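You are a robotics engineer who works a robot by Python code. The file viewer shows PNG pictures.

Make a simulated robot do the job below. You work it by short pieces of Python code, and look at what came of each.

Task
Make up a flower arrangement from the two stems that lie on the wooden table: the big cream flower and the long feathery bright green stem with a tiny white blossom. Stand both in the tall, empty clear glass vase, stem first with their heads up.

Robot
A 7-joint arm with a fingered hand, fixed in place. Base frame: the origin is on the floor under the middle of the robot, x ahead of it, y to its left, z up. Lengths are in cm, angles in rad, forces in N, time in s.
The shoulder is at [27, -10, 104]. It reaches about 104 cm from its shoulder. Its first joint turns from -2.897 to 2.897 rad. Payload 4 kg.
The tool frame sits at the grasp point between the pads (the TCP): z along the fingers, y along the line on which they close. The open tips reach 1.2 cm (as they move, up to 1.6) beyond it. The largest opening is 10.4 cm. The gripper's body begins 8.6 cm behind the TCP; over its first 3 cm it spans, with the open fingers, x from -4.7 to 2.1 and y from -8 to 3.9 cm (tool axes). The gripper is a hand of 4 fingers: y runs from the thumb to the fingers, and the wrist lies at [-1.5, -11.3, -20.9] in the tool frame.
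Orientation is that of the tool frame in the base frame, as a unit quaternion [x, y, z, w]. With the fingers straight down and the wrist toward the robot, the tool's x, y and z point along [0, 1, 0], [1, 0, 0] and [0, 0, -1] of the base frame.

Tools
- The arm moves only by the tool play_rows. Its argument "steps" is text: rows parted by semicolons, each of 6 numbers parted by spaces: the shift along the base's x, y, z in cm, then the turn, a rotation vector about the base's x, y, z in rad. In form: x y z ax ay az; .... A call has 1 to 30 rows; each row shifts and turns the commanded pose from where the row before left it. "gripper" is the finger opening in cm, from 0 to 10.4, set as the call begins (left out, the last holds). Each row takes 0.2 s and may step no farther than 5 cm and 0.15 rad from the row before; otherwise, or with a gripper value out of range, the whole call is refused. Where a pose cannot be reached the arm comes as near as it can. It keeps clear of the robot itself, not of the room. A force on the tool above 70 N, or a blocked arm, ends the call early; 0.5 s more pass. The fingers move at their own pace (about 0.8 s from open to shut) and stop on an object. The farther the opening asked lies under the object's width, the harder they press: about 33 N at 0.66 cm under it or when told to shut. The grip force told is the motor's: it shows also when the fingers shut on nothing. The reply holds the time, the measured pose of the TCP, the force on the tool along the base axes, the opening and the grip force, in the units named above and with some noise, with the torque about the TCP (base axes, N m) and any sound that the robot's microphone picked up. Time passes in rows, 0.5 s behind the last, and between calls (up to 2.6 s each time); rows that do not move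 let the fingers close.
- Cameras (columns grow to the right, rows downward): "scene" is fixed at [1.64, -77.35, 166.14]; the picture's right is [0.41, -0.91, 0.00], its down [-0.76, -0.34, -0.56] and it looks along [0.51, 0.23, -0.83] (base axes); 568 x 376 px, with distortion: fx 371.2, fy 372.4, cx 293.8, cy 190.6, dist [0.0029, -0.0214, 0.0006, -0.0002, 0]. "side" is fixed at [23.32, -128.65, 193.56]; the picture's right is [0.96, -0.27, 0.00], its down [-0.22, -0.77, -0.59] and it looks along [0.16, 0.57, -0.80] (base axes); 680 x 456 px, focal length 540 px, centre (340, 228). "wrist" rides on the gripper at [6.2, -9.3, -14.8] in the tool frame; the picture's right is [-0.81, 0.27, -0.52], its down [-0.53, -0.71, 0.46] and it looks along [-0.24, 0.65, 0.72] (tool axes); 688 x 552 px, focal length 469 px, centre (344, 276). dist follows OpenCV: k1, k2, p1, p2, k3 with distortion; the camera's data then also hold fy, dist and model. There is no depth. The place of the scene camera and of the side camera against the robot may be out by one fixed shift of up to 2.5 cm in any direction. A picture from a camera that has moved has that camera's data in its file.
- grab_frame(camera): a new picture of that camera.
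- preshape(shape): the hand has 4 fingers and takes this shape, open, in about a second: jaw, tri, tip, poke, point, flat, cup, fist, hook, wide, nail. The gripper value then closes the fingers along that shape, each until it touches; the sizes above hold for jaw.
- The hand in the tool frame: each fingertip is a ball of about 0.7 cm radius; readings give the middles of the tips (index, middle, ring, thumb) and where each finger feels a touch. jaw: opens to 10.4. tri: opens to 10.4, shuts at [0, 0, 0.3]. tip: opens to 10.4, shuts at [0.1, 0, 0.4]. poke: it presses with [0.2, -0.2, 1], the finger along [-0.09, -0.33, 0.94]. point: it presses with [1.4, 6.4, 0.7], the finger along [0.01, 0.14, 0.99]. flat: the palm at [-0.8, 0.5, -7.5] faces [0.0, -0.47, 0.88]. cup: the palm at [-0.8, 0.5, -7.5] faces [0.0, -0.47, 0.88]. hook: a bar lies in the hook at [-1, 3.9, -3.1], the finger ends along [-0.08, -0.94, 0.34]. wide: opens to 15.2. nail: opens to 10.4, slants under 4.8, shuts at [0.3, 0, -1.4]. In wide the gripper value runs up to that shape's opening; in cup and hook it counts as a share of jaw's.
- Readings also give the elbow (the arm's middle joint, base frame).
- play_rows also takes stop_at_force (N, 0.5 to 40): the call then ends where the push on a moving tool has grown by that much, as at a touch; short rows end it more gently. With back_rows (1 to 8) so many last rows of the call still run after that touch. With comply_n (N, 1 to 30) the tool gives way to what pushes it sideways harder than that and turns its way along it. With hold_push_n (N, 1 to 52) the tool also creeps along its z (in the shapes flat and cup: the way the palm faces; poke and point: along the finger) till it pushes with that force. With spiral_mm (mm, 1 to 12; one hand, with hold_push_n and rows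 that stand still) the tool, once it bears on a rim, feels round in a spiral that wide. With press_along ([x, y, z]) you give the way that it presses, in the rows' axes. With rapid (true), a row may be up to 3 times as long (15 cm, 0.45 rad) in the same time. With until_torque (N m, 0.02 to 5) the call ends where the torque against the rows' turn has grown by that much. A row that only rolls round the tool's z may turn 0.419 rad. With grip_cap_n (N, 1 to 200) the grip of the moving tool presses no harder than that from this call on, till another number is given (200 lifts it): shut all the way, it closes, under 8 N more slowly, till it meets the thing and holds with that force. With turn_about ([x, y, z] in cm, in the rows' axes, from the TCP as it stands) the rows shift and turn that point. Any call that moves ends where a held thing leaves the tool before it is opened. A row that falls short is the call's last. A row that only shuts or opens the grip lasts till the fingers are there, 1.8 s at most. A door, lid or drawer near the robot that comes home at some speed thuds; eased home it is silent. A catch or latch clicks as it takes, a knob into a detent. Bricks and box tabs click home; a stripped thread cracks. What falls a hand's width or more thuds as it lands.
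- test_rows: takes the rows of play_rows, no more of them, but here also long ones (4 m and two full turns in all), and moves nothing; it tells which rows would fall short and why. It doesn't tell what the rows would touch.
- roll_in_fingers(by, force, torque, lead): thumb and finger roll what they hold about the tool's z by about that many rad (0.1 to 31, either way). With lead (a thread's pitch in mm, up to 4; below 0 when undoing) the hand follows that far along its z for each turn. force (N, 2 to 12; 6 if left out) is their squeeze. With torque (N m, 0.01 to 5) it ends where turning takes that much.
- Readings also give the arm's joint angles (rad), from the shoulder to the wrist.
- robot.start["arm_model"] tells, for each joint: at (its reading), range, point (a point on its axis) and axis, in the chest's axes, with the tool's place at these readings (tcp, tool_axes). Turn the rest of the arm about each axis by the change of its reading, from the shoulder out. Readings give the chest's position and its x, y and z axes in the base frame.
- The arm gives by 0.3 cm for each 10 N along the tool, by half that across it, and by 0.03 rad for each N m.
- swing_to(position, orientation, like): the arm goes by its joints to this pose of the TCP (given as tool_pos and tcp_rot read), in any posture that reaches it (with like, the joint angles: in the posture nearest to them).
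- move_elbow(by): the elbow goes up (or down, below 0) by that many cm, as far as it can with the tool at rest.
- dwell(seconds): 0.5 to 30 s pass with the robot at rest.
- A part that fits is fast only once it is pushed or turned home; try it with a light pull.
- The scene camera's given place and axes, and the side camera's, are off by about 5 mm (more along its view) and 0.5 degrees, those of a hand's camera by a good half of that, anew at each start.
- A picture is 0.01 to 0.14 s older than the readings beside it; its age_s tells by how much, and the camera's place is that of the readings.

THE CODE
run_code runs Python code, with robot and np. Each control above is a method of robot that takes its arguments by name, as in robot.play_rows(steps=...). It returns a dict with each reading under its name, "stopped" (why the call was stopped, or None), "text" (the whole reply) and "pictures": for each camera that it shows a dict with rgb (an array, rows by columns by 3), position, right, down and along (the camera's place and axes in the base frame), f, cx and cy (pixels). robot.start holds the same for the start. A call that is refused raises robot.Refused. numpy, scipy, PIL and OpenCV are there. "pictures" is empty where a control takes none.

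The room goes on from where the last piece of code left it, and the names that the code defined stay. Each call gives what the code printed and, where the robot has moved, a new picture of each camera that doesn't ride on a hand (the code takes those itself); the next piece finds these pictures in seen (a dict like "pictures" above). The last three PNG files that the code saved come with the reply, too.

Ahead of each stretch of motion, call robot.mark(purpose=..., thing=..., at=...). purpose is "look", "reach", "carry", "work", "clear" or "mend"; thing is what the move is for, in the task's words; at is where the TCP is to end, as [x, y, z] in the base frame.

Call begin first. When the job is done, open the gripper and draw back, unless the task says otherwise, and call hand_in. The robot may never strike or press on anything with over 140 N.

Request:
begin()

```text
The code runs in /workdir/runs/start0.
time: 0.0
tool_pos: [72.66, -12.38, 105.11]
tcp_rot: [0.707, 0.707, -0.001, -0.002]
contact_force: [0.1, -0.4, 0.1]
torque: [0.0, -0.01, 0.01]
gripper_width: 10.35
grasp_force: 0.1
shape: jaw
fingertips: [[0.59, 5.79, 0.32], [-1.06, 5.98, 0.36], [-2.8, 5.99, -0.01], [-0.03, -5.92, 0.16]]
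joint angles: [0.017, -0.037, -0.086, 2.276, 0.23, 0.264, -0.307]
elbow: [29.58, -10.44, 146.56]
chest position: [27.19, -0.15, 103.81]
chest axes: [[1.0, 0.0, -0.0015], [0.0, 1.0, 0.0009], [0.0015, -0.0009, 1.0]]
at 0 s; pictures: scene, side
```

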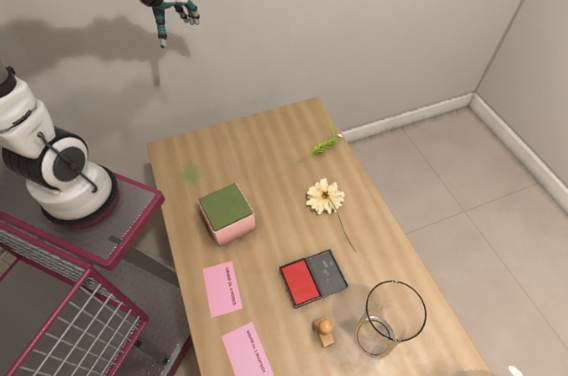

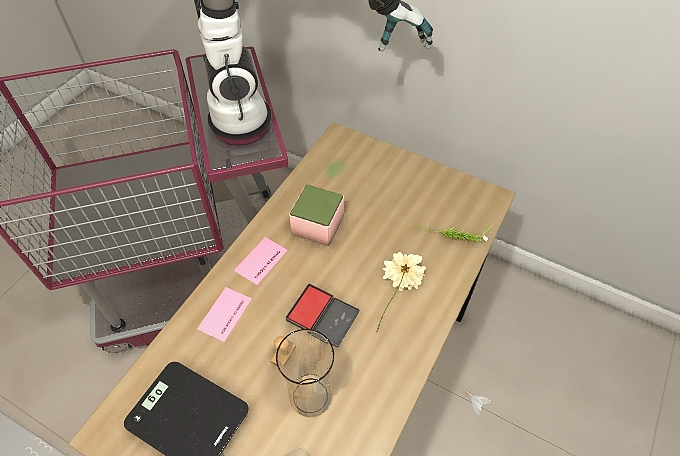

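```python
from PIL import Image
import cv2, json
st=robot.start
print(st.keys())
print(st['arm_model'])
for k,p in st['pictures'].items():
    print(k,{a:b for a,b in p.items() if a!='rgb'})
def save(rgb,name,box=None,s=3):
    im=Image.fromarray(np.asarray(rgb).astype(np.uint8))
    if box: im=im.crop(box)
    im=im.resize((int(im.width*s),int(im.height*s)),Image.BICUBIC)
    im.save(name)
save(st['pictures']['scene']['rgb'],'a.png',(260,100,460,376),4)
save(st['pictures']['side']['rgb'],'b.png',(260,180,530,440),4)
w=robot.grab_frame(camera='wrist')
print(w.keys(), w['text'])
print({a:b for a,b in w['pictures']['wrist'].items() if a!='rgb'})
save(w['pictures']['wrist']['rgb'],'c.png',None,1.5)
```

```text
dict_keys(['stopped', 'text', 'time', 'tool_pos', 'tcp_rot', 'contact_force', 'torque', 'gripper_width', 'grasp_force', 'shape', 'fingertips', 'joint angles', 'elbow', 'chest position', 'chest axes', 'pictures', 'arm_model'])
{'at': [0.01815, -0.0363, -0.08535, 2.27678, 0.23073, 0.26424, -0.30753], 'range': [[-2.86234, 2.86234], [-1.46608, 2.05949], [-2.56563, 2.56563], [0.03491, 2.56563], [-2.86234, 2.86234], [-2.00713, 2.00713], [-3.00197, 3.00197]], 'point': [[-0.14, -9.92, -14.28], [-0.16, -9.91, 0.12], [-0.64, -9.89, 12.83], [2.22, -10.26, 42.64], [14.09, -11.48, 38.33], [34.05, -13.51, 22.48], [38.28, -13.52, 16.9]], 'axis': [[0.0015, -0.0009, -1.0], [0.0181, 0.9998, -0.0008], [-0.0377, 0.0015, 0.9993], [0.1031, 0.9947, 0.0024], [0.7809, -0.0795, -0.6196], [0.2413, 0.9532, 0.1819], [0.6033, -0.0006, -0.7975]], 'slides': [False, False, False, False, False, False, False], 'tcp': [45.44, -12.03, 1.58], 'tool_axes': [[0.0, 1.0, -0.0008], [1.0, 0.0, 0.0019], [0.0019, -0.0008, -1.0]]}
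scene {'position': array([  1.64, -77.35, 166.14]), 'right': array([ 0.4054, -0.9141,  0.    ]), 'down': array([-0.7556, -0.3351, -0.5628]), 'along': array([ 0.5145,  0.2282, -0.8266]), 'f': 371.2, 'cx': 293.8, 'cy': 190.6, 'fy': 372.4, 'dist': array([ 0.0029, -0.0214,  0.0006, -0.0002,  0.    ]), 'model': 'radial', 'age_s': 0.081}
wrist {'position': array([ 63.46,  -5.98, 120.01]), 'right': array([ 0.2766, -0.8111,  0.5153]), 'down': array([-0.7143, -0.5323, -0.4544]), 'along': array([ 0.6429, -0.2424, -0.7266]), 'f': 468.9, 'cx': 344.0, 'cy': 276.0, 'age_s': 0.037}
side {'position': array([  23.32, -128.65,  193.56]), 'right': array([ 0.9625, -0.2712,  0.    ]), 'down': array([-0.2181, -0.7743, -0.594 ]), 'along': array([ 0.1611,  0.5717, -0.8045]), 'f': 540.4, 'cx': 340.0, 'cy': 228.0, 'age_s': 0.095}
dict_keys(['stopped', 'text', 'taken', 'pictures']) taken
{'position': array([ 63.46,  -5.98, 120.01]), 'right': array([ 0.2766, -0.8111,  0.5153]), 'down': array([-0.7143, -0.5323, -0.4544]), 'along': array([ 0.6429, -0.2424, -0.7266]), 'f': 468.9, 'cx': 344.0, 'cy': 276.0, 'age_s': 0.037}
at 0 s; pictures: a.png, b.png, c.png
```

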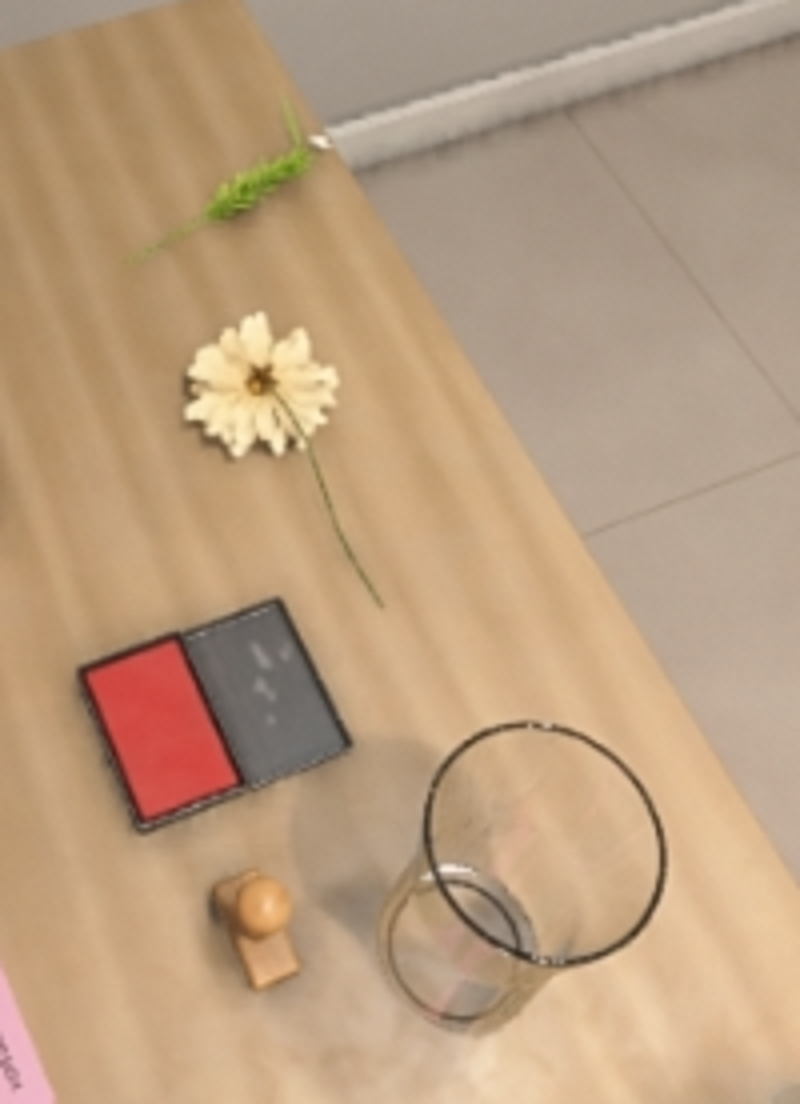

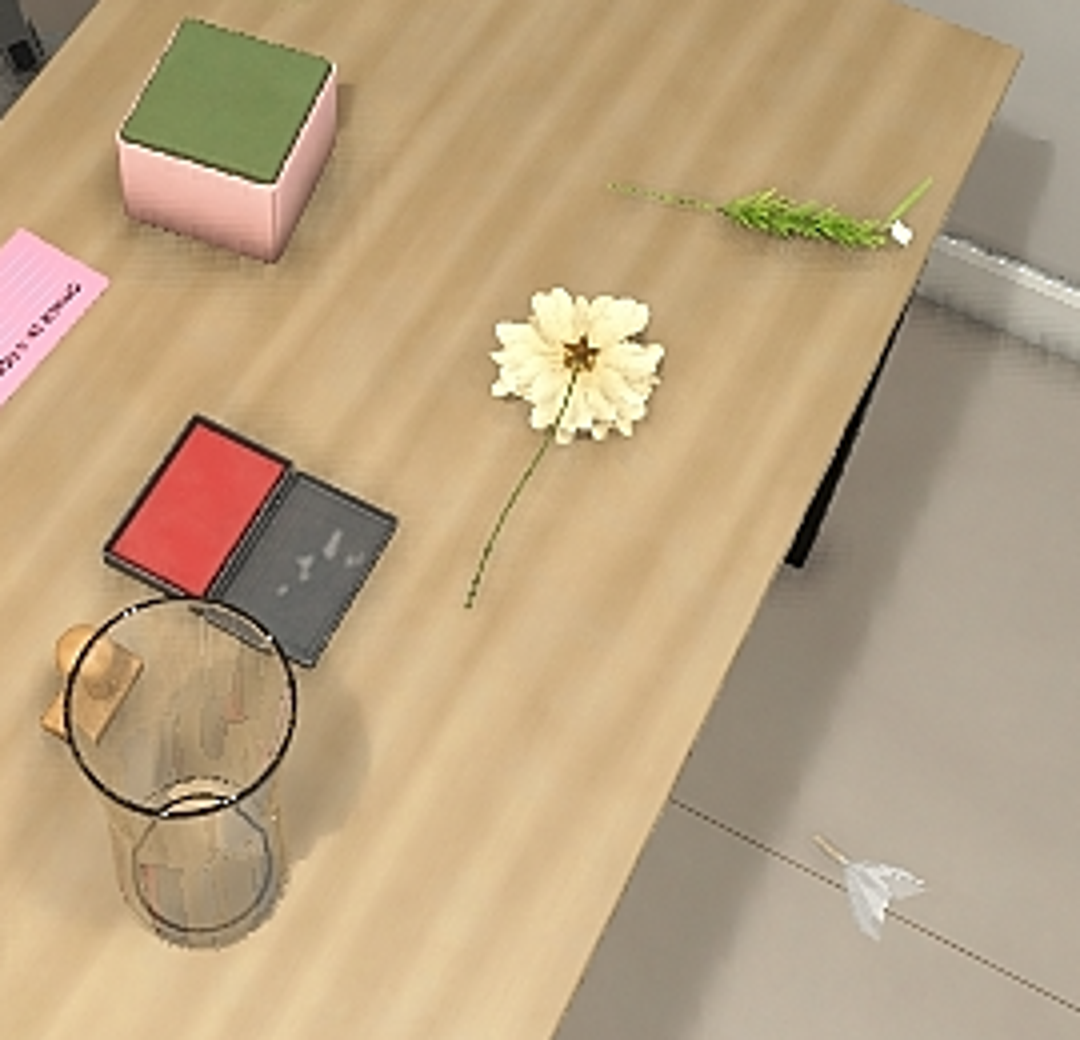

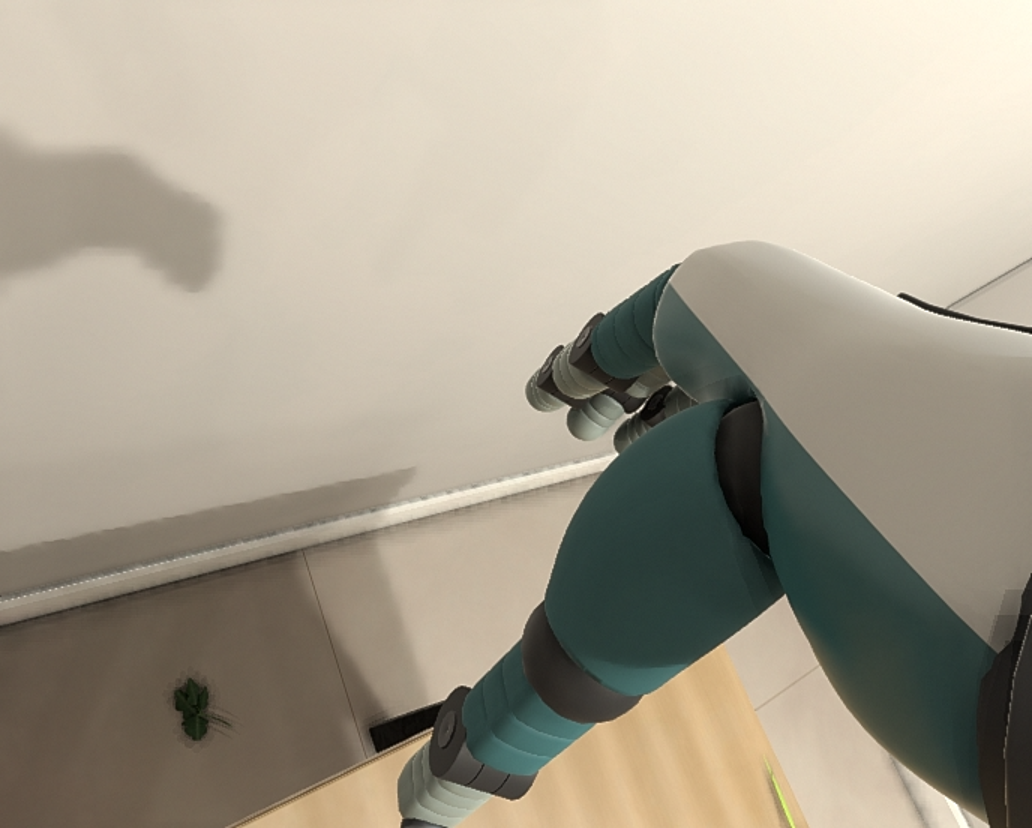

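```python
from scipy.spatial.transform import Rotation as R
np.set_printoptions(precision=2,suppress=True)
def ray(c,uv):
    fy=c.get('fy',c['f'])
    if 'dist' in c and c['dist'] is not None:
        K=np.array([[c['f'],0,c['cx']],[0,fy,c['cy']],[0,0,1]])
        x,y=cv2.undistortPoints(np.array([[uv]],float),K,np.array(c['dist'],float))[0,0]
    else:
        x=(uv[0]-c['cx'])/c['f']; y=(uv[1]-c['cy'])/fy
    d=np.array(c['along'])+x*np.array(c['right'])+y*np.array(c['down'])
    return np.array(c['position'],float), d/np.linalg.norm(d)
def proj(c,P):
    P=np.atleast_2d(P)-np.array(c['position'])
    X=P@np.array(c['right']);Y=P@np.array(c['down']);Z=P@np.array(c['along'])
    x=X/Z;y=Y/Z
    if 'dist' in c and c['dist'] is not None:
        k1,k2,p1,p2,k3=c['dist'];r2=x*x+y*y;k=1+k1*r2+k2*r2**2+k3*r2**3
        x,y=x*k+2*p1*x*y+p2*(r2+2*x*x), y*k+p1*(r2+2*y*y)+2*p2*x*y
    return np.c_[c['cx']+c['f']*x, c['cy']+c.get('fy',c['f'])*y]
def tri(*obs):
    A=np.zeros((3,3));b=np.zeros(3);rs=[]
    for c,uv in obs:
        o,d=ray(c,uv);M=np.eye(3)-np.outer(d,d);A+=M;b+=M@o;rs.append((o,M))
    P=np.linalg.solve(A,b)
    return P,[round(float(np.linalg.norm(M@(P-o))),2) for o,M in rs]
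def onz(c,uv,z):
    o,d=ray(c,uv);return o+d*(z-o[2])/d[2]
S0=st['pictures']['scene'];D0=st['pictures']['side']
a=lambda x,y:(260+x/4-0.5,100+y/4-0.5)
b=lambda x,y:(260+x/4-0.5,180+y/4-0.5)
pts={'flower stem end':(a(383,606),b(468,607)),'flower centre':(a(260,380),b(581,354)),'green end':(a(133,259),b(610,186)),
'green feather start':(a(208,215),b(725,209)),'blossom':(a(320,142),b(901,233)),'leaf tip':(a(285,100),b(930,179)),
'rim c':(a(546,843),b(181,706)),'base c':(a(458,950),b(203,862)),
'pad c1':(a(80,670),b(197,416)),'pad c2':(a(281,598),b(398,520)),'pad c3':(a(353,744),b(313,666)),'pad c4':(a(139,831),b(104,556)),
'table far':((318,96.5),b(1022,51)),'table near':((147,145),(332,122)), 'stamp':(a(264,905),b(84,652))}
for k,(u,v) in pts.items():
    print(k,*tri((S0,u),(D0,v)))
save(S0['rgb'],'a.png',None,2.4);save(D0['rgb'],'b.png',None,2)
```

```text
flower stem end [ 47.79 -75.26  73.23] [0.35, 0.35]
flower centre [ 59.75 -61.48  75.94] [0.43, 0.43]
green end [ 66.77 -48.32  74.83] [0.66, 0.66]
green feather start [ 74.02 -51.69  73.87] [0.64, 0.64]
blossom [ 84.29 -57.4   74.79] [0.61, 0.61]
leaf tip [ 89.06 -52.68  73.18] [0.66, 0.66]
rim c [ 28.27 -86.57  95.81] [0.15, 0.15]
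base c [ 28.43 -86.36  73.56] [0.19, 0.19]
pad c1 [ 34.94 -58.53  74.36] [0.23, 0.23]
pad c2 [ 45.29 -68.74  73.77] [0.32, 0.32]
pad c3 [ 37.67 -76.58  73.6 ] [0.35, 0.35]
pad c4 [ 27.15 -66.19  73.55] [0.22, 0.22]
table far [101.02 -43.25  72.48] [0.68, 0.68]
table near [57.26  1.17 71.29] [0.39, 0.39]
stamp [ 24.55 -75.03  79.75] [0.16, 0.16]
at 0 s; pictures: a.png, b.png
```

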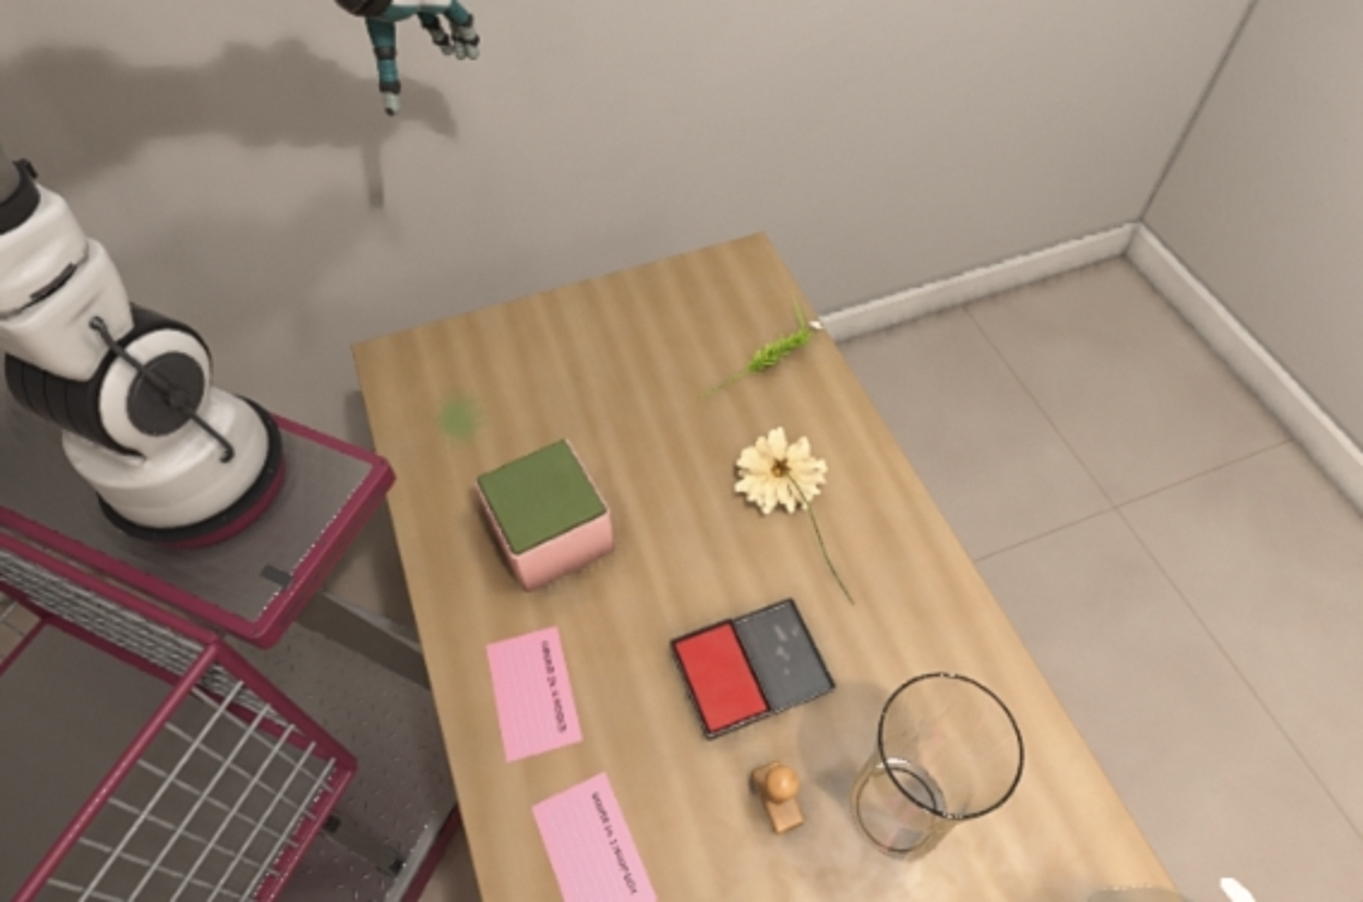

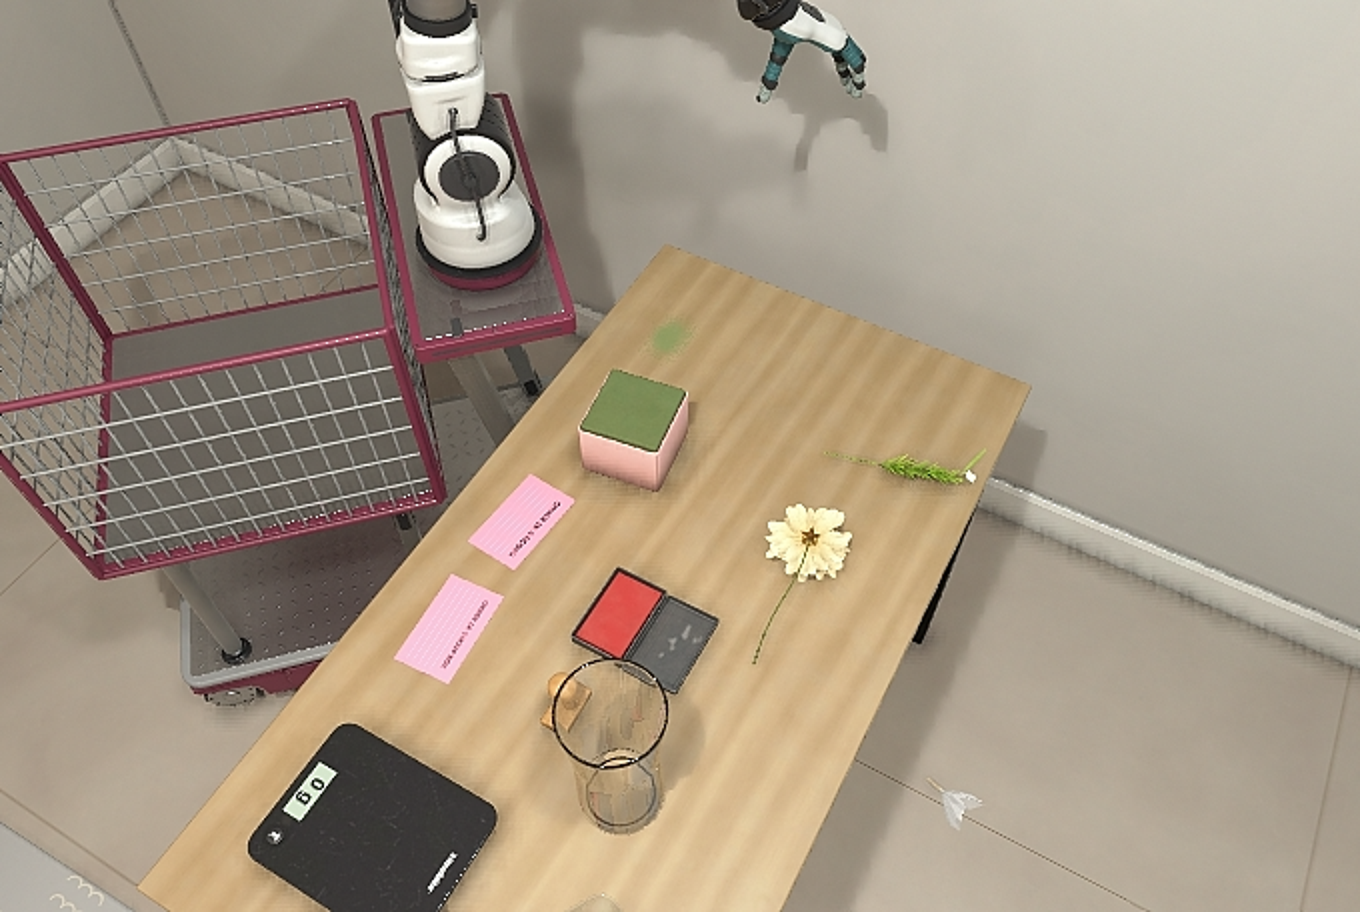

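```python
def avg(cam,n=8):
    ims=[];
    for i in range(n):
        p=robot.grab_frame(camera=cam)['pictures'][cam];ims.append(p['rgb'].astype(float))
    p=dict(p);p['rgb']=np.mean(ims,0);return p
S1=avg('scene');D1=avg('side')
def tips(r):
    Rm=R.from_quat(r['tcp_rot']).as_matrix()
    return np.array(r['tool_pos'])+np.array(r['fingertips'])@Rm.T
from PIL import ImageDraw
def show(c,name,box,s,P=None,cols=None,rad=2):
    im=Image.fromarray(np.clip(c['rgb'],0,255).astype(np.uint8)).crop(box)
    im=im.resize((int(im.width*s),int(im.height*s)),Image.BICUBIC)
    if P is not None:
        d=ImageDraw.Draw(im)
        for i,(u,v) in enumerate(proj(c,P)):
            x=(u+0.5-box[0])*s;y=(v+0.5-box[1])*s
            d.ellipse([x-rad,y-rad,x+rad,y+rad],fill=(cols[i] if cols else 'red'))
    if name: im.save(name)
    return im
T=tips(st);print(T)
print(proj(S1,T),proj(D1,T))
show(S1,'a.png',(135,0,215,60),12,T,rad=4)
show(D1,'b.png',(365,0,445,60),12,T,rad=4)
i1=show(S1,None,(290,120,370,260),7);i2=show(D1,None,(360,210,500,350),7)
im=Image.new('RGB',(i1.width+i2.width,i1.height));im.paste(i1,(0,0));im.paste(i2,(i1.width,0));im.save('c.png')
```

```text
[[ 78.45 -11.79 104.77]
 [ 78.64 -13.44 104.72]
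 [ 78.65 -15.18 105.09]
 [ 66.74 -12.41 104.98]]
[[192.32  29.91]
 [197.67  31.06]
 [202.7   31.3 ]
 [170.11  53.2 ]] [[418.49  45.21]
 [421.29  48.77]
 [423.81  51.38]
 [378.34  53.03]]
at 0 s; pictures: a.png, b.png, c.png
```

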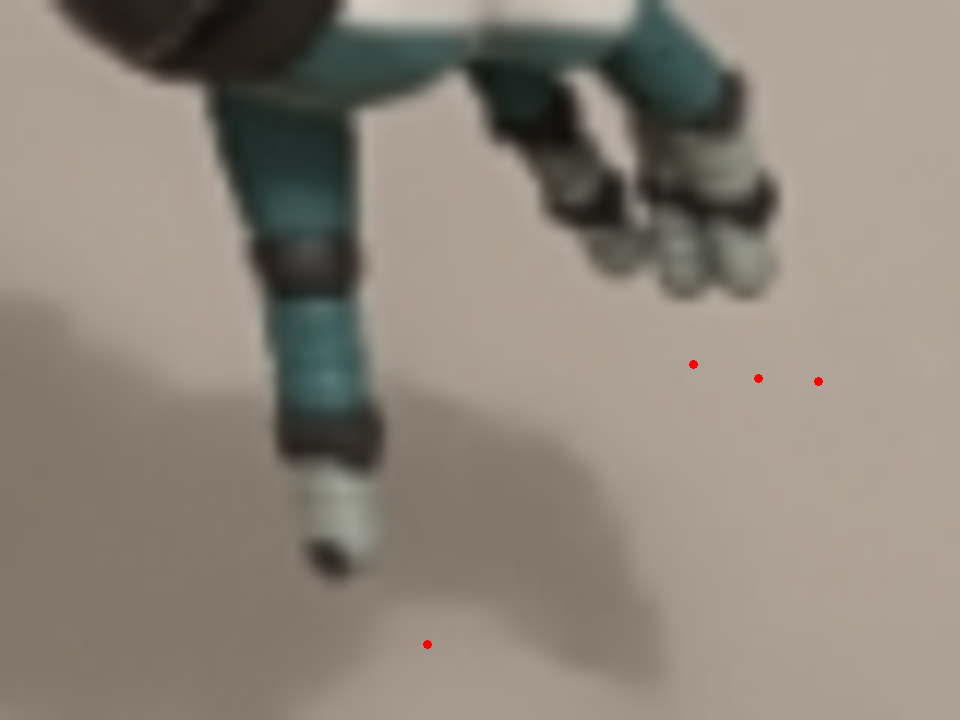

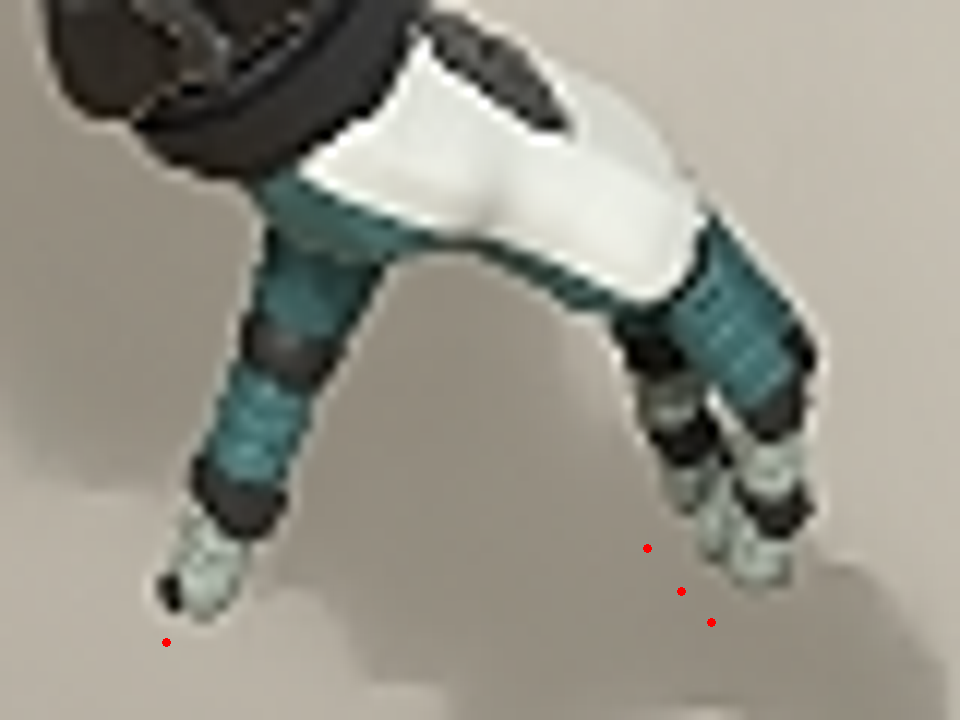

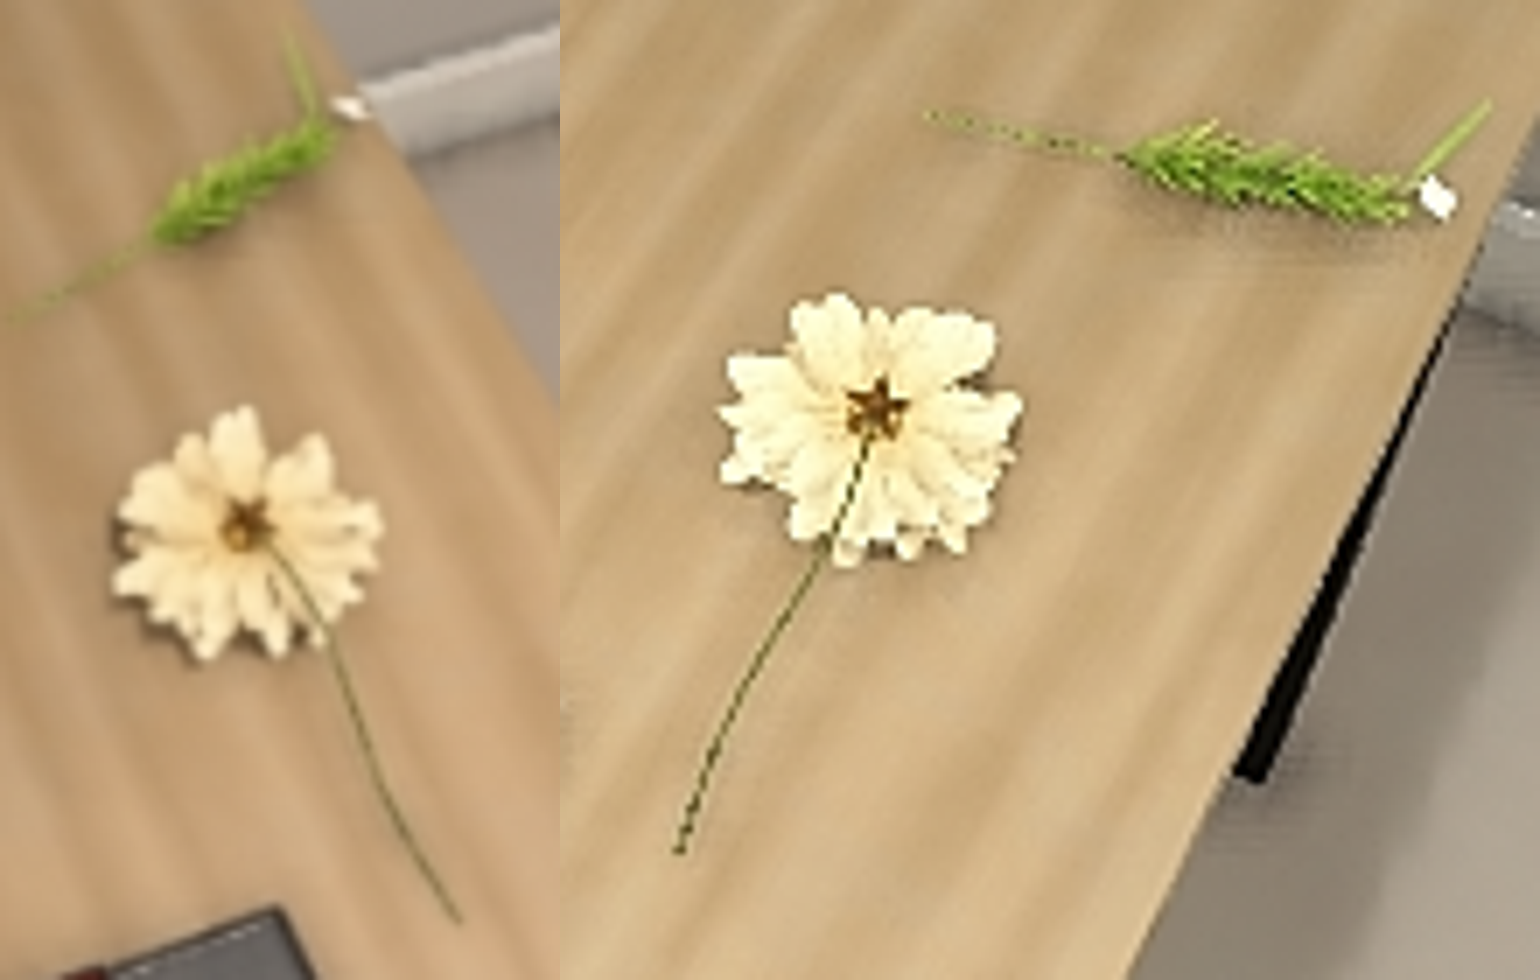

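```python
a=lambda x,y:(135+x/12-0.5,y/12-0.5)
b=lambda x,y:(365+x/12-0.5,y/12-0.5)
tobs=[(a(617,248),b(692,487)),(a(683,268),b(724,530)),(a(746,268),b(761,560)),(a(348,535),b(203,590))]
for t,(u,v) in zip(T,tobs):
    P,e=tri((S1,u),(D1,v));print(P,e,t-P)
i1=show(S1,None,(345,270,435,370),8);i2=show(D1,None,(260,320,350,425),8)
im=Image.new('RGB',(i1.width+i2.width,i2.height));im.paste(i1,(0,0));im.paste(i2,(i1.width,0));im.save('c.png')
```

```text
[ 80.73  -8.71 104.86] [0.8, 0.8] [-2.28 -3.08 -0.1 ]
[ 80.89 -10.39 104.73] [0.74, 0.74] [-2.25 -3.05 -0.01]
[ 81.09 -12.1  105.05] [0.73, 0.73] [-2.44 -3.08  0.04]
[ 68.63  -9.47 104.9 ] [0.77, 0.77] [-1.89 -2.94  0.08]
at 0 s; pictures: c.png
```

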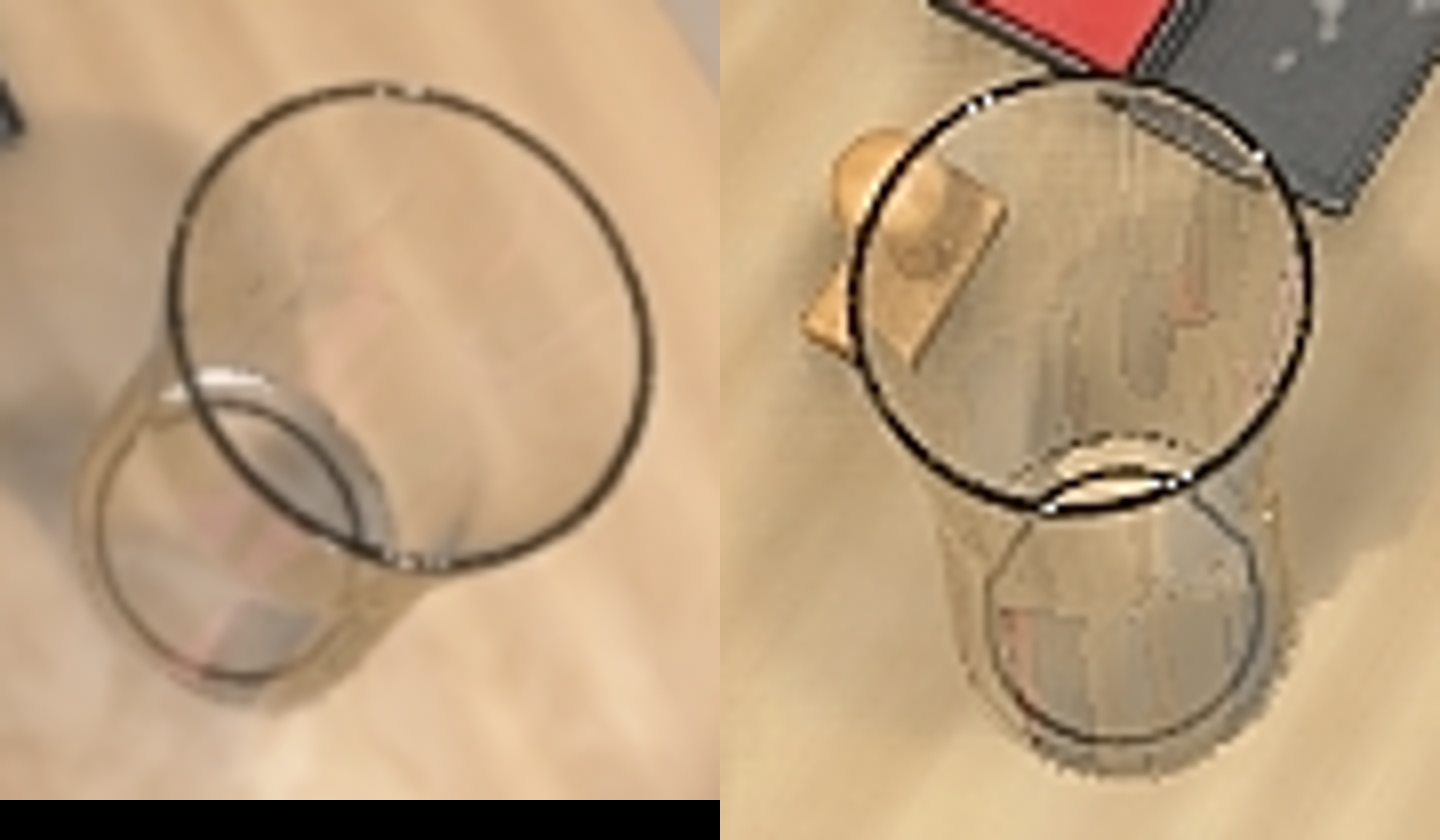

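```python
from scipy.optimize import least_squares
a=lambda x,y:(345+x/8-0.5,270+y/8-0.5)
b=lambda x,y:(260+(x-720)/8-0.5,320+y/8-0.5)
rimS=[a(*p) for p in [(380,89),(260,125),(185,220),(174,300),(200,410),(280,510),(420,566),(560,530),(635,430),(648,350),(610,225),(520,130)]]
rimD=[b(*p) for p in [(1090,76),(980,103),(885,195),(854,300),(890,425),(970,495),(1060,512),(1180,482),(1280,380),(1309,280),(1260,157),(1190,97)]]
def fitcirc(obs,x0):
    def f(x):
        r=[]
        for c,uvs in obs:
            for uv in uvs:
                P=onz(c,uv,x[2]);r.append(np.hypot(*(P[:2]-x[:2]))-x[3])
        return r
    s=least_squares(f,x0);return s.x,np.std(s.fun)
print(fitcirc([(S1,rimS),(D1,rimD)],[28,-86,96,6]))
bS=[a(*p) for p in [(220,402),(130,440),(97,530),(130,625),(240,678),(330,640),(358,540),(320,450)]]
bD=[b(*p) for p in [(1125,468),(1030,510),(987,600),(1020,700),(1120,742),(1220,705),(1260,610),(1220,510)]]
print(fitcirc([(S1,bS),(D1,bD)],[28,-86,74,4]))
# outer foot
print(onz(D1,b(1120,778),73),onz(D1,b(1298,640),73),onz(S1,a(240,712),73),onz(S1,a(72,520),73))
# stems
a=lambda x,y:(290+x/7-0.5,120+y/7-0.5)
b=lambda x,y:(360+(x-560)/7-0.5,210+y/7-0.5)
fS=np.array([a(*p) for p in [(262,540),(285,568),(312,607),(335,655),(352,705),(372,765),(395,818),(425,868),(461,921)]])
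fD=np.array([b(*p) for p in [(870,432),(856,475),(838,525),(815,575),(785,622),(752,675),(722,735),(697,795),(680,853)]])
def polydist(uv,poly):
    best=1e9
    for p,q in zip(poly[:-1],poly[1:]):
        d=q-p;t=np.clip((uv-p)@d/(d@d),0,1);best=min(best,np.linalg.norm(uv-p-t*d))
    return best
for uv in fD:
    zs=np.arange(70,84,0.05);e=[polydist(proj(S1,onz(D1,uv,z))[0],fS) for z in zs]
    i=np.argmin(e);print(onz(D1,uv,zs[i]),round(e[i],2))
```

```text
(array([ 28.31, -86.49,  95.96,   5.51]), np.float64(0.18786061644080493))
(array([ 28.45, -86.19,  73.2 ,   3.91]), np.float64(0.19642661169264397))
[ 26.97 -90.94  73.  ] [ 32.69 -88.57  73.  ] [ 24.23 -87.84  73.  ] [ 27.32 -81.65  73.  ]
[ 58.56 -63.2   76.85] 0.04
[ 57.51 -64.7   76.7 ] 0.02
[ 56.36 -66.16  76.1 ] 0.04
[ 55.09 -67.49  75.35] 0.04
[ 53.55 -68.77  74.9 ] 0.04
[ 51.84 -70.27  74.5 ] 0.0
[ 50.15 -72.06  74.15] 0.0
[ 48.61 -73.97  74.05] 0.03
[ 47.57 -75.44  73.  ] 2.52
at 0 s; pictures: none, as the robot has not moved
```

```python
i1=show(S1,None,(430,340,540,376),8);i2=show(D1,None,(250,420,360,456),8)
im=Image.new('RGB',(i1.width,i1.height+i2.height));im.paste(i1,(0,0));im.paste(i2,(0,i1.height));im.save('c.png')
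print('wall',onz(S1,(352,141),0),onz(S1,(468,105),0),onz(S1,(560,197),0))
print('edge thing',tri((S1,(470,370)),(D1,(300,447))), onz(S1,(470,370),73),onz(D1,(300,447),73))
am=st['arm_model'];CH=np.array(st['chest position']);CA=np.array(st['chest axes'])
q0=np.array(am['at']);lo,hi=np.array(am['range']).T
def fk(q,allp=False):
    Rm=np.eye(3);t=np.zeros(3);ps=[]
    for i in range(7):
        ax=np.array(am['axis'][i]);ax/=np.linalg.norm(ax);p=np.array(am['point'][i])
        ps.append(CH+CA.T@(Rm@p+t))
        Ri=R.from_rotvec(ax*(q[i]-q0[i])).as_matrix()
        t=t+Rm@(p-Ri@p);Rm=Rm@Ri
    P=CH+CA.T@(Rm@np.array(am['tcp'])+t);M=CA.T@Rm@np.array(am['tool_axes']).T
    return (P,M,np.array(ps)) if allp else (P,M)
print(fk(q0,True))
def ik(P,M,qi):
    def f(q):
        p,m=fk(q);return np.r_[p-P,30*R.from_matrix(m@M.T).as_rotvec(),0.3*(q-qi)]
    s=least_squares(f,np.clip(qi,lo+1e-3,hi-1e-3),bounds=(lo,hi));return s.x,np.linalg.norm(s.fun[:6])
def frame(x,z):
    z=np.array(z,float);z/=np.linalg.norm(z);x=np.array(x,float);x-=z*(x@z);x/=np.linalg.norm(x)
    return np.c_[x,np.cross(z,x),z]
def rows_between(poses):
    out=[]
    for (p,m),(p2,m2) in zip(poses[:-1],poses[1:]):
        out.append(np.r_[p2-p,R.from_matrix(m2@m.T).as_rotvec()])
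    return np.array(out)
def txt(rows): return '; '.join(' '.join('%.4f'%v for v in r) for r in rows)
def pose(r): return np.array(r['tool_pos'],float),R.from_quat(r['tcp_rot']).as_matrix()
from scipy.spatial.transform import Slerp
from scipy.interpolate import CubicSpline, PchipInterpolator
from scipy.spatial.transform import RotationSpline
def path(way,vmax=4.0,wmax=0.12,nmin=3):
    Ps=np.array([w[0] for w in way]);Rs=R.from_matrix(np.array([w[1] for w in way]))
    d=[max(np.linalg.norm(Ps[i+1]-Ps[i])/vmax,(Rs[i+1]*Rs[i].inv()).magnitude()/wmax,1e-3) for i in range(len(way)-1)]
    s=np.r_[0,np.cumsum(d)];L=s[-1]
    fp=PchipInterpolator(s,Ps);fr=Slerp(s,Rs)
    n=max(nmin,int(np.ceil(L)))
    while True:
        tt=(np.arange(n)+0.5)/n;k=min(3.0/n,0.5)
        v=np.minimum(1,np.minimum(tt,1-tt)/k+0.15);ss=np.r_[0,np.cumsum(v)];ss=np.clip(ss/ss[-1]*L,0,L)
        poses=[(fp(x),fr(x).as_matrix()) for x in ss];rw=rows_between(poses)
        if np.linalg.norm(rw[:,:3],axis=1).max()<=min(4.9,vmax*1.15) and np.linalg.norm(rw[:,3:],axis=1).max()<=min(0.148,wmax*1.15): return rw,poses
        n+=1
def track(poses,q):
    out=[]
    for p,m in poses:
        q,e=ik(p,m,q);out.append(np.r_[q,e])
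    return np.array(out)
dn=np.array([0,0,-1.]);up=-dn
u=np.array([0.887,-0.461,0])
for sgn in (1,-1):
  for th in (0,0.35,0.5):
    z=np.cos(th)*dn-np.sin(th)*u;M=frame(sgn*u,z)
    G=np.array([78.,-57,74.5])
    rw,ps=path([pose(st),(G+12*up,M),(G,M)])
    t=track(ps,q0);print(sgn,th,len(rw),t[-1],t[:,-1].max())
```

```text
wall [151.67 -48.73   0.  ] [ 211.18 -106.95    0.  ] [ 159.36 -164.      0.  ]
edge thing (array([  23.85, -101.87,   93.67]), [0.44, 0.44]) [  30.7  -108.62   73.  ] [ 23.49 -96.59  73.  ]
(array([ 72.63, -12.18, 105.31]), array([[-0.,  1.,  0.],
       [ 1., -0.,  0.],
       [ 0.,  0., -1.]]), array([[ 27.03, -10.06,  89.52],
       [ 27.03, -10.06, 103.92],
       [ 26.57, -10.05, 116.63],
       [ 29.47, -10.45, 146.44],
       [ 41.34, -11.66, 142.11],
       [ 61.27, -13.68, 126.23],
       [ 65.5 , -13.69, 120.64]]))
1 0 22 [ 0.08  1.27 -0.89  1.41  0.31  0.68  1.36  0.  ] 0.0034247777819517294
1 0.35 22 [ 0.26  1.33 -0.72  1.03  0.02  1.14  1.35  0.  ] 0.0038507033625182776
1 0.5 22 [ 0.33  1.4  -0.67  0.82 -0.04  1.37  1.29  0.  ] 0.0038586735146731656
-1 0 23 [ 0.82  1.25 -0.15  0.94  0.75  1.35 -2.31  0.  ] 0.00787103236448257
-1 0.35 23 [ 0.84  1.6  -0.18  0.2   0.68  1.86 -1.83  1.01] 1.012205844274204
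-1 0.5 23 [ 0.88  1.62  0.45  0.2   0.04  1.9  -1.68  3.29] 3.289029411485799
at 0 s; pictures: c.png
```

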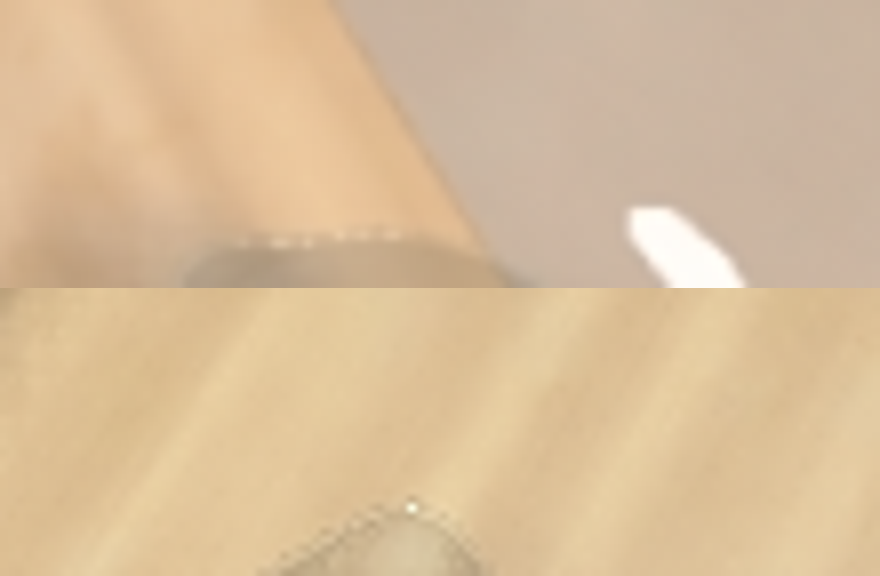

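```python
LOG=[]
def snap(r,tag):
    d={'tag':tag,'r':r,'scene':avg('scene',3),'side':avg('side',3),'wrist':avg('wrist',3)};LOG.append(d);return d
def brief(r): print(r['text'])
th=0.40
Mg=frame(u,np.cos(th)*dn-np.sin(th)*u)
G=np.array([79.,-58,74.3])
P1=G+np.array([0,0,13.])
rw,ps=path([pose(st),(P1,Mg)])
print(len(rw),robot.test_rows(steps=txt(rw))['text'])
robot.mark(purpose='reach',thing='long feathery bright green stem',at=[round(float(v),1) for v in P1])
r=robot.play_rows(steps=txt(rw),gripper=6.0);brief(r)
L=snap(r,'over green')
save(L['wrist']['rgb'],'a.png',None,2)
```

```text
18 every row is in reach
fingertips at the last pose, as now bent (base frame): [[76.7, -63.1, 87.1], [75.3, -62.4, 87.6], [74.0, -61.8, 88.7], [81.7, -52.5, 87.4]]
time: 4.9
tool_pos: [78.9, -57.61, 87.61]
tcp_rot: [0.952, -0.232, -0.195, -0.047]
contact_force: [0.7, 0.7, -0.9]
torque: [0.02, 0.03, 0.03]
gripper_width: 5.93
grasp_force: 0.0
shape: jaw
fingertips: [[0.58, 3.67, 0.44], [-1.08, 3.68, 0.31], [-2.68, 3.79, 0.01], [-0.16, -3.74, 0.24]]
joint angles: [0.36, 1.127, -0.51, 0.944, -0.255, 1.379, 1.34]
elbow: [63.63, -25.73, 119.06]
joints allow a turn about the tool's z of: [0.524, -2.793]
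chest position: [27.19, -0.22, 103.93]
chest axes: [[1.0, 0.0, -0.002], [0.0001, 1.0, 0.0018], [0.002, -0.0018, 1.0]]
at 5 s; pictures: scene, side, a.png
```

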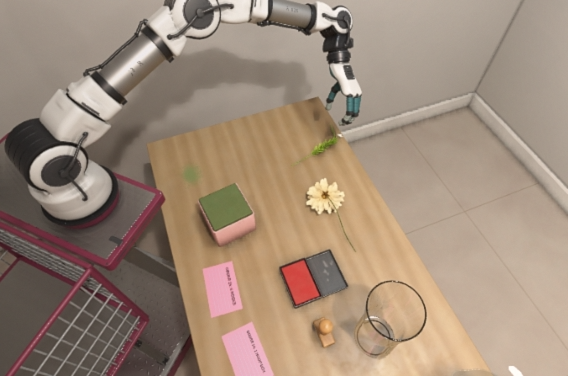

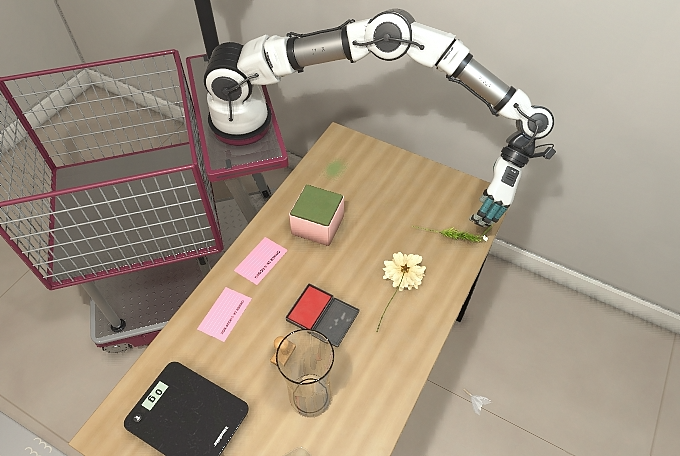

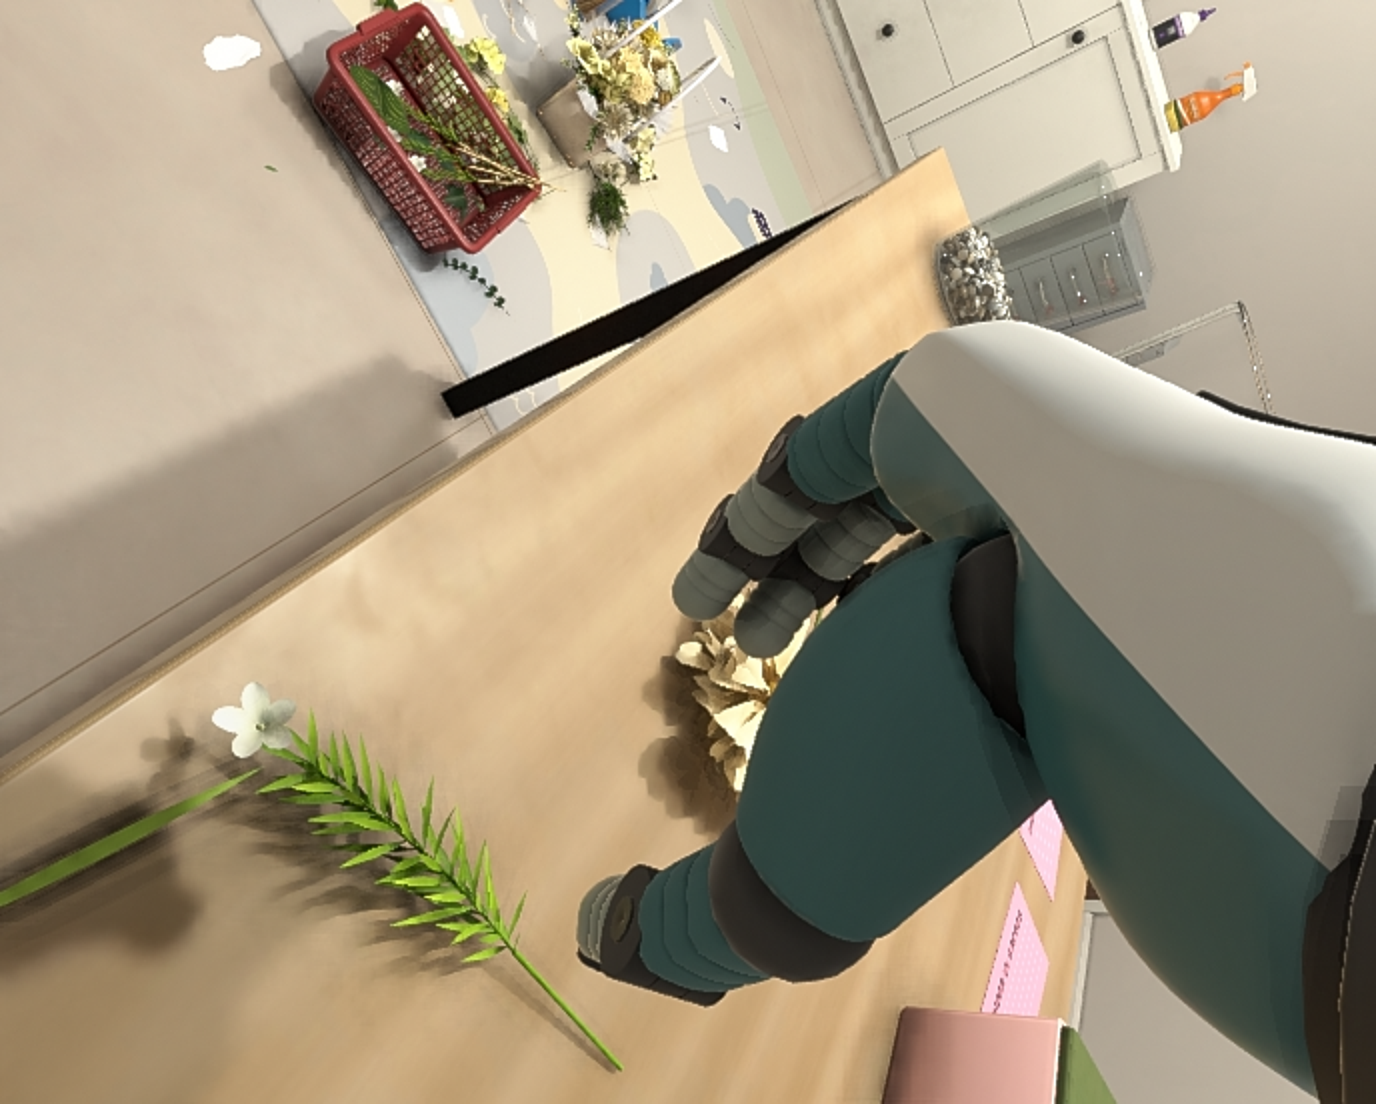

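```python
T=tips(r);print(T)
W=L['wrist'];print({a:b for a,b in W.items() if a!='rgb'})
sh=np.array([2.3,3.0,0])
show(L['scene'],'a.png',(290,85,380,175),11,T+sh,rad=3)
show(L['side'],'b.png',(410,180,520,255),11,T+sh,rad=3)
show(W,'c.png',(80,250,420,552),4,T,rad=4)
```

```text
[[ 77.53 -61.04  86.98]
 [ 76.22 -60.36  87.75]
 [ 74.97 -59.84  88.66]
 [ 80.41 -54.18  87.45]]
{'position': array([ 93.34, -54.69,  98.82]), 'right': array([-0.61,  0.  ,  0.79]), 'down': array([-0.27,  0.94, -0.21]), 'along': array([-0.75, -0.34, -0.57]), 'f': 468.9, 'cx': 344.0, 'cy': 276.0, 'age_s': 0.03}
at 5 s; pictures: a.png, b.png, c.png
```

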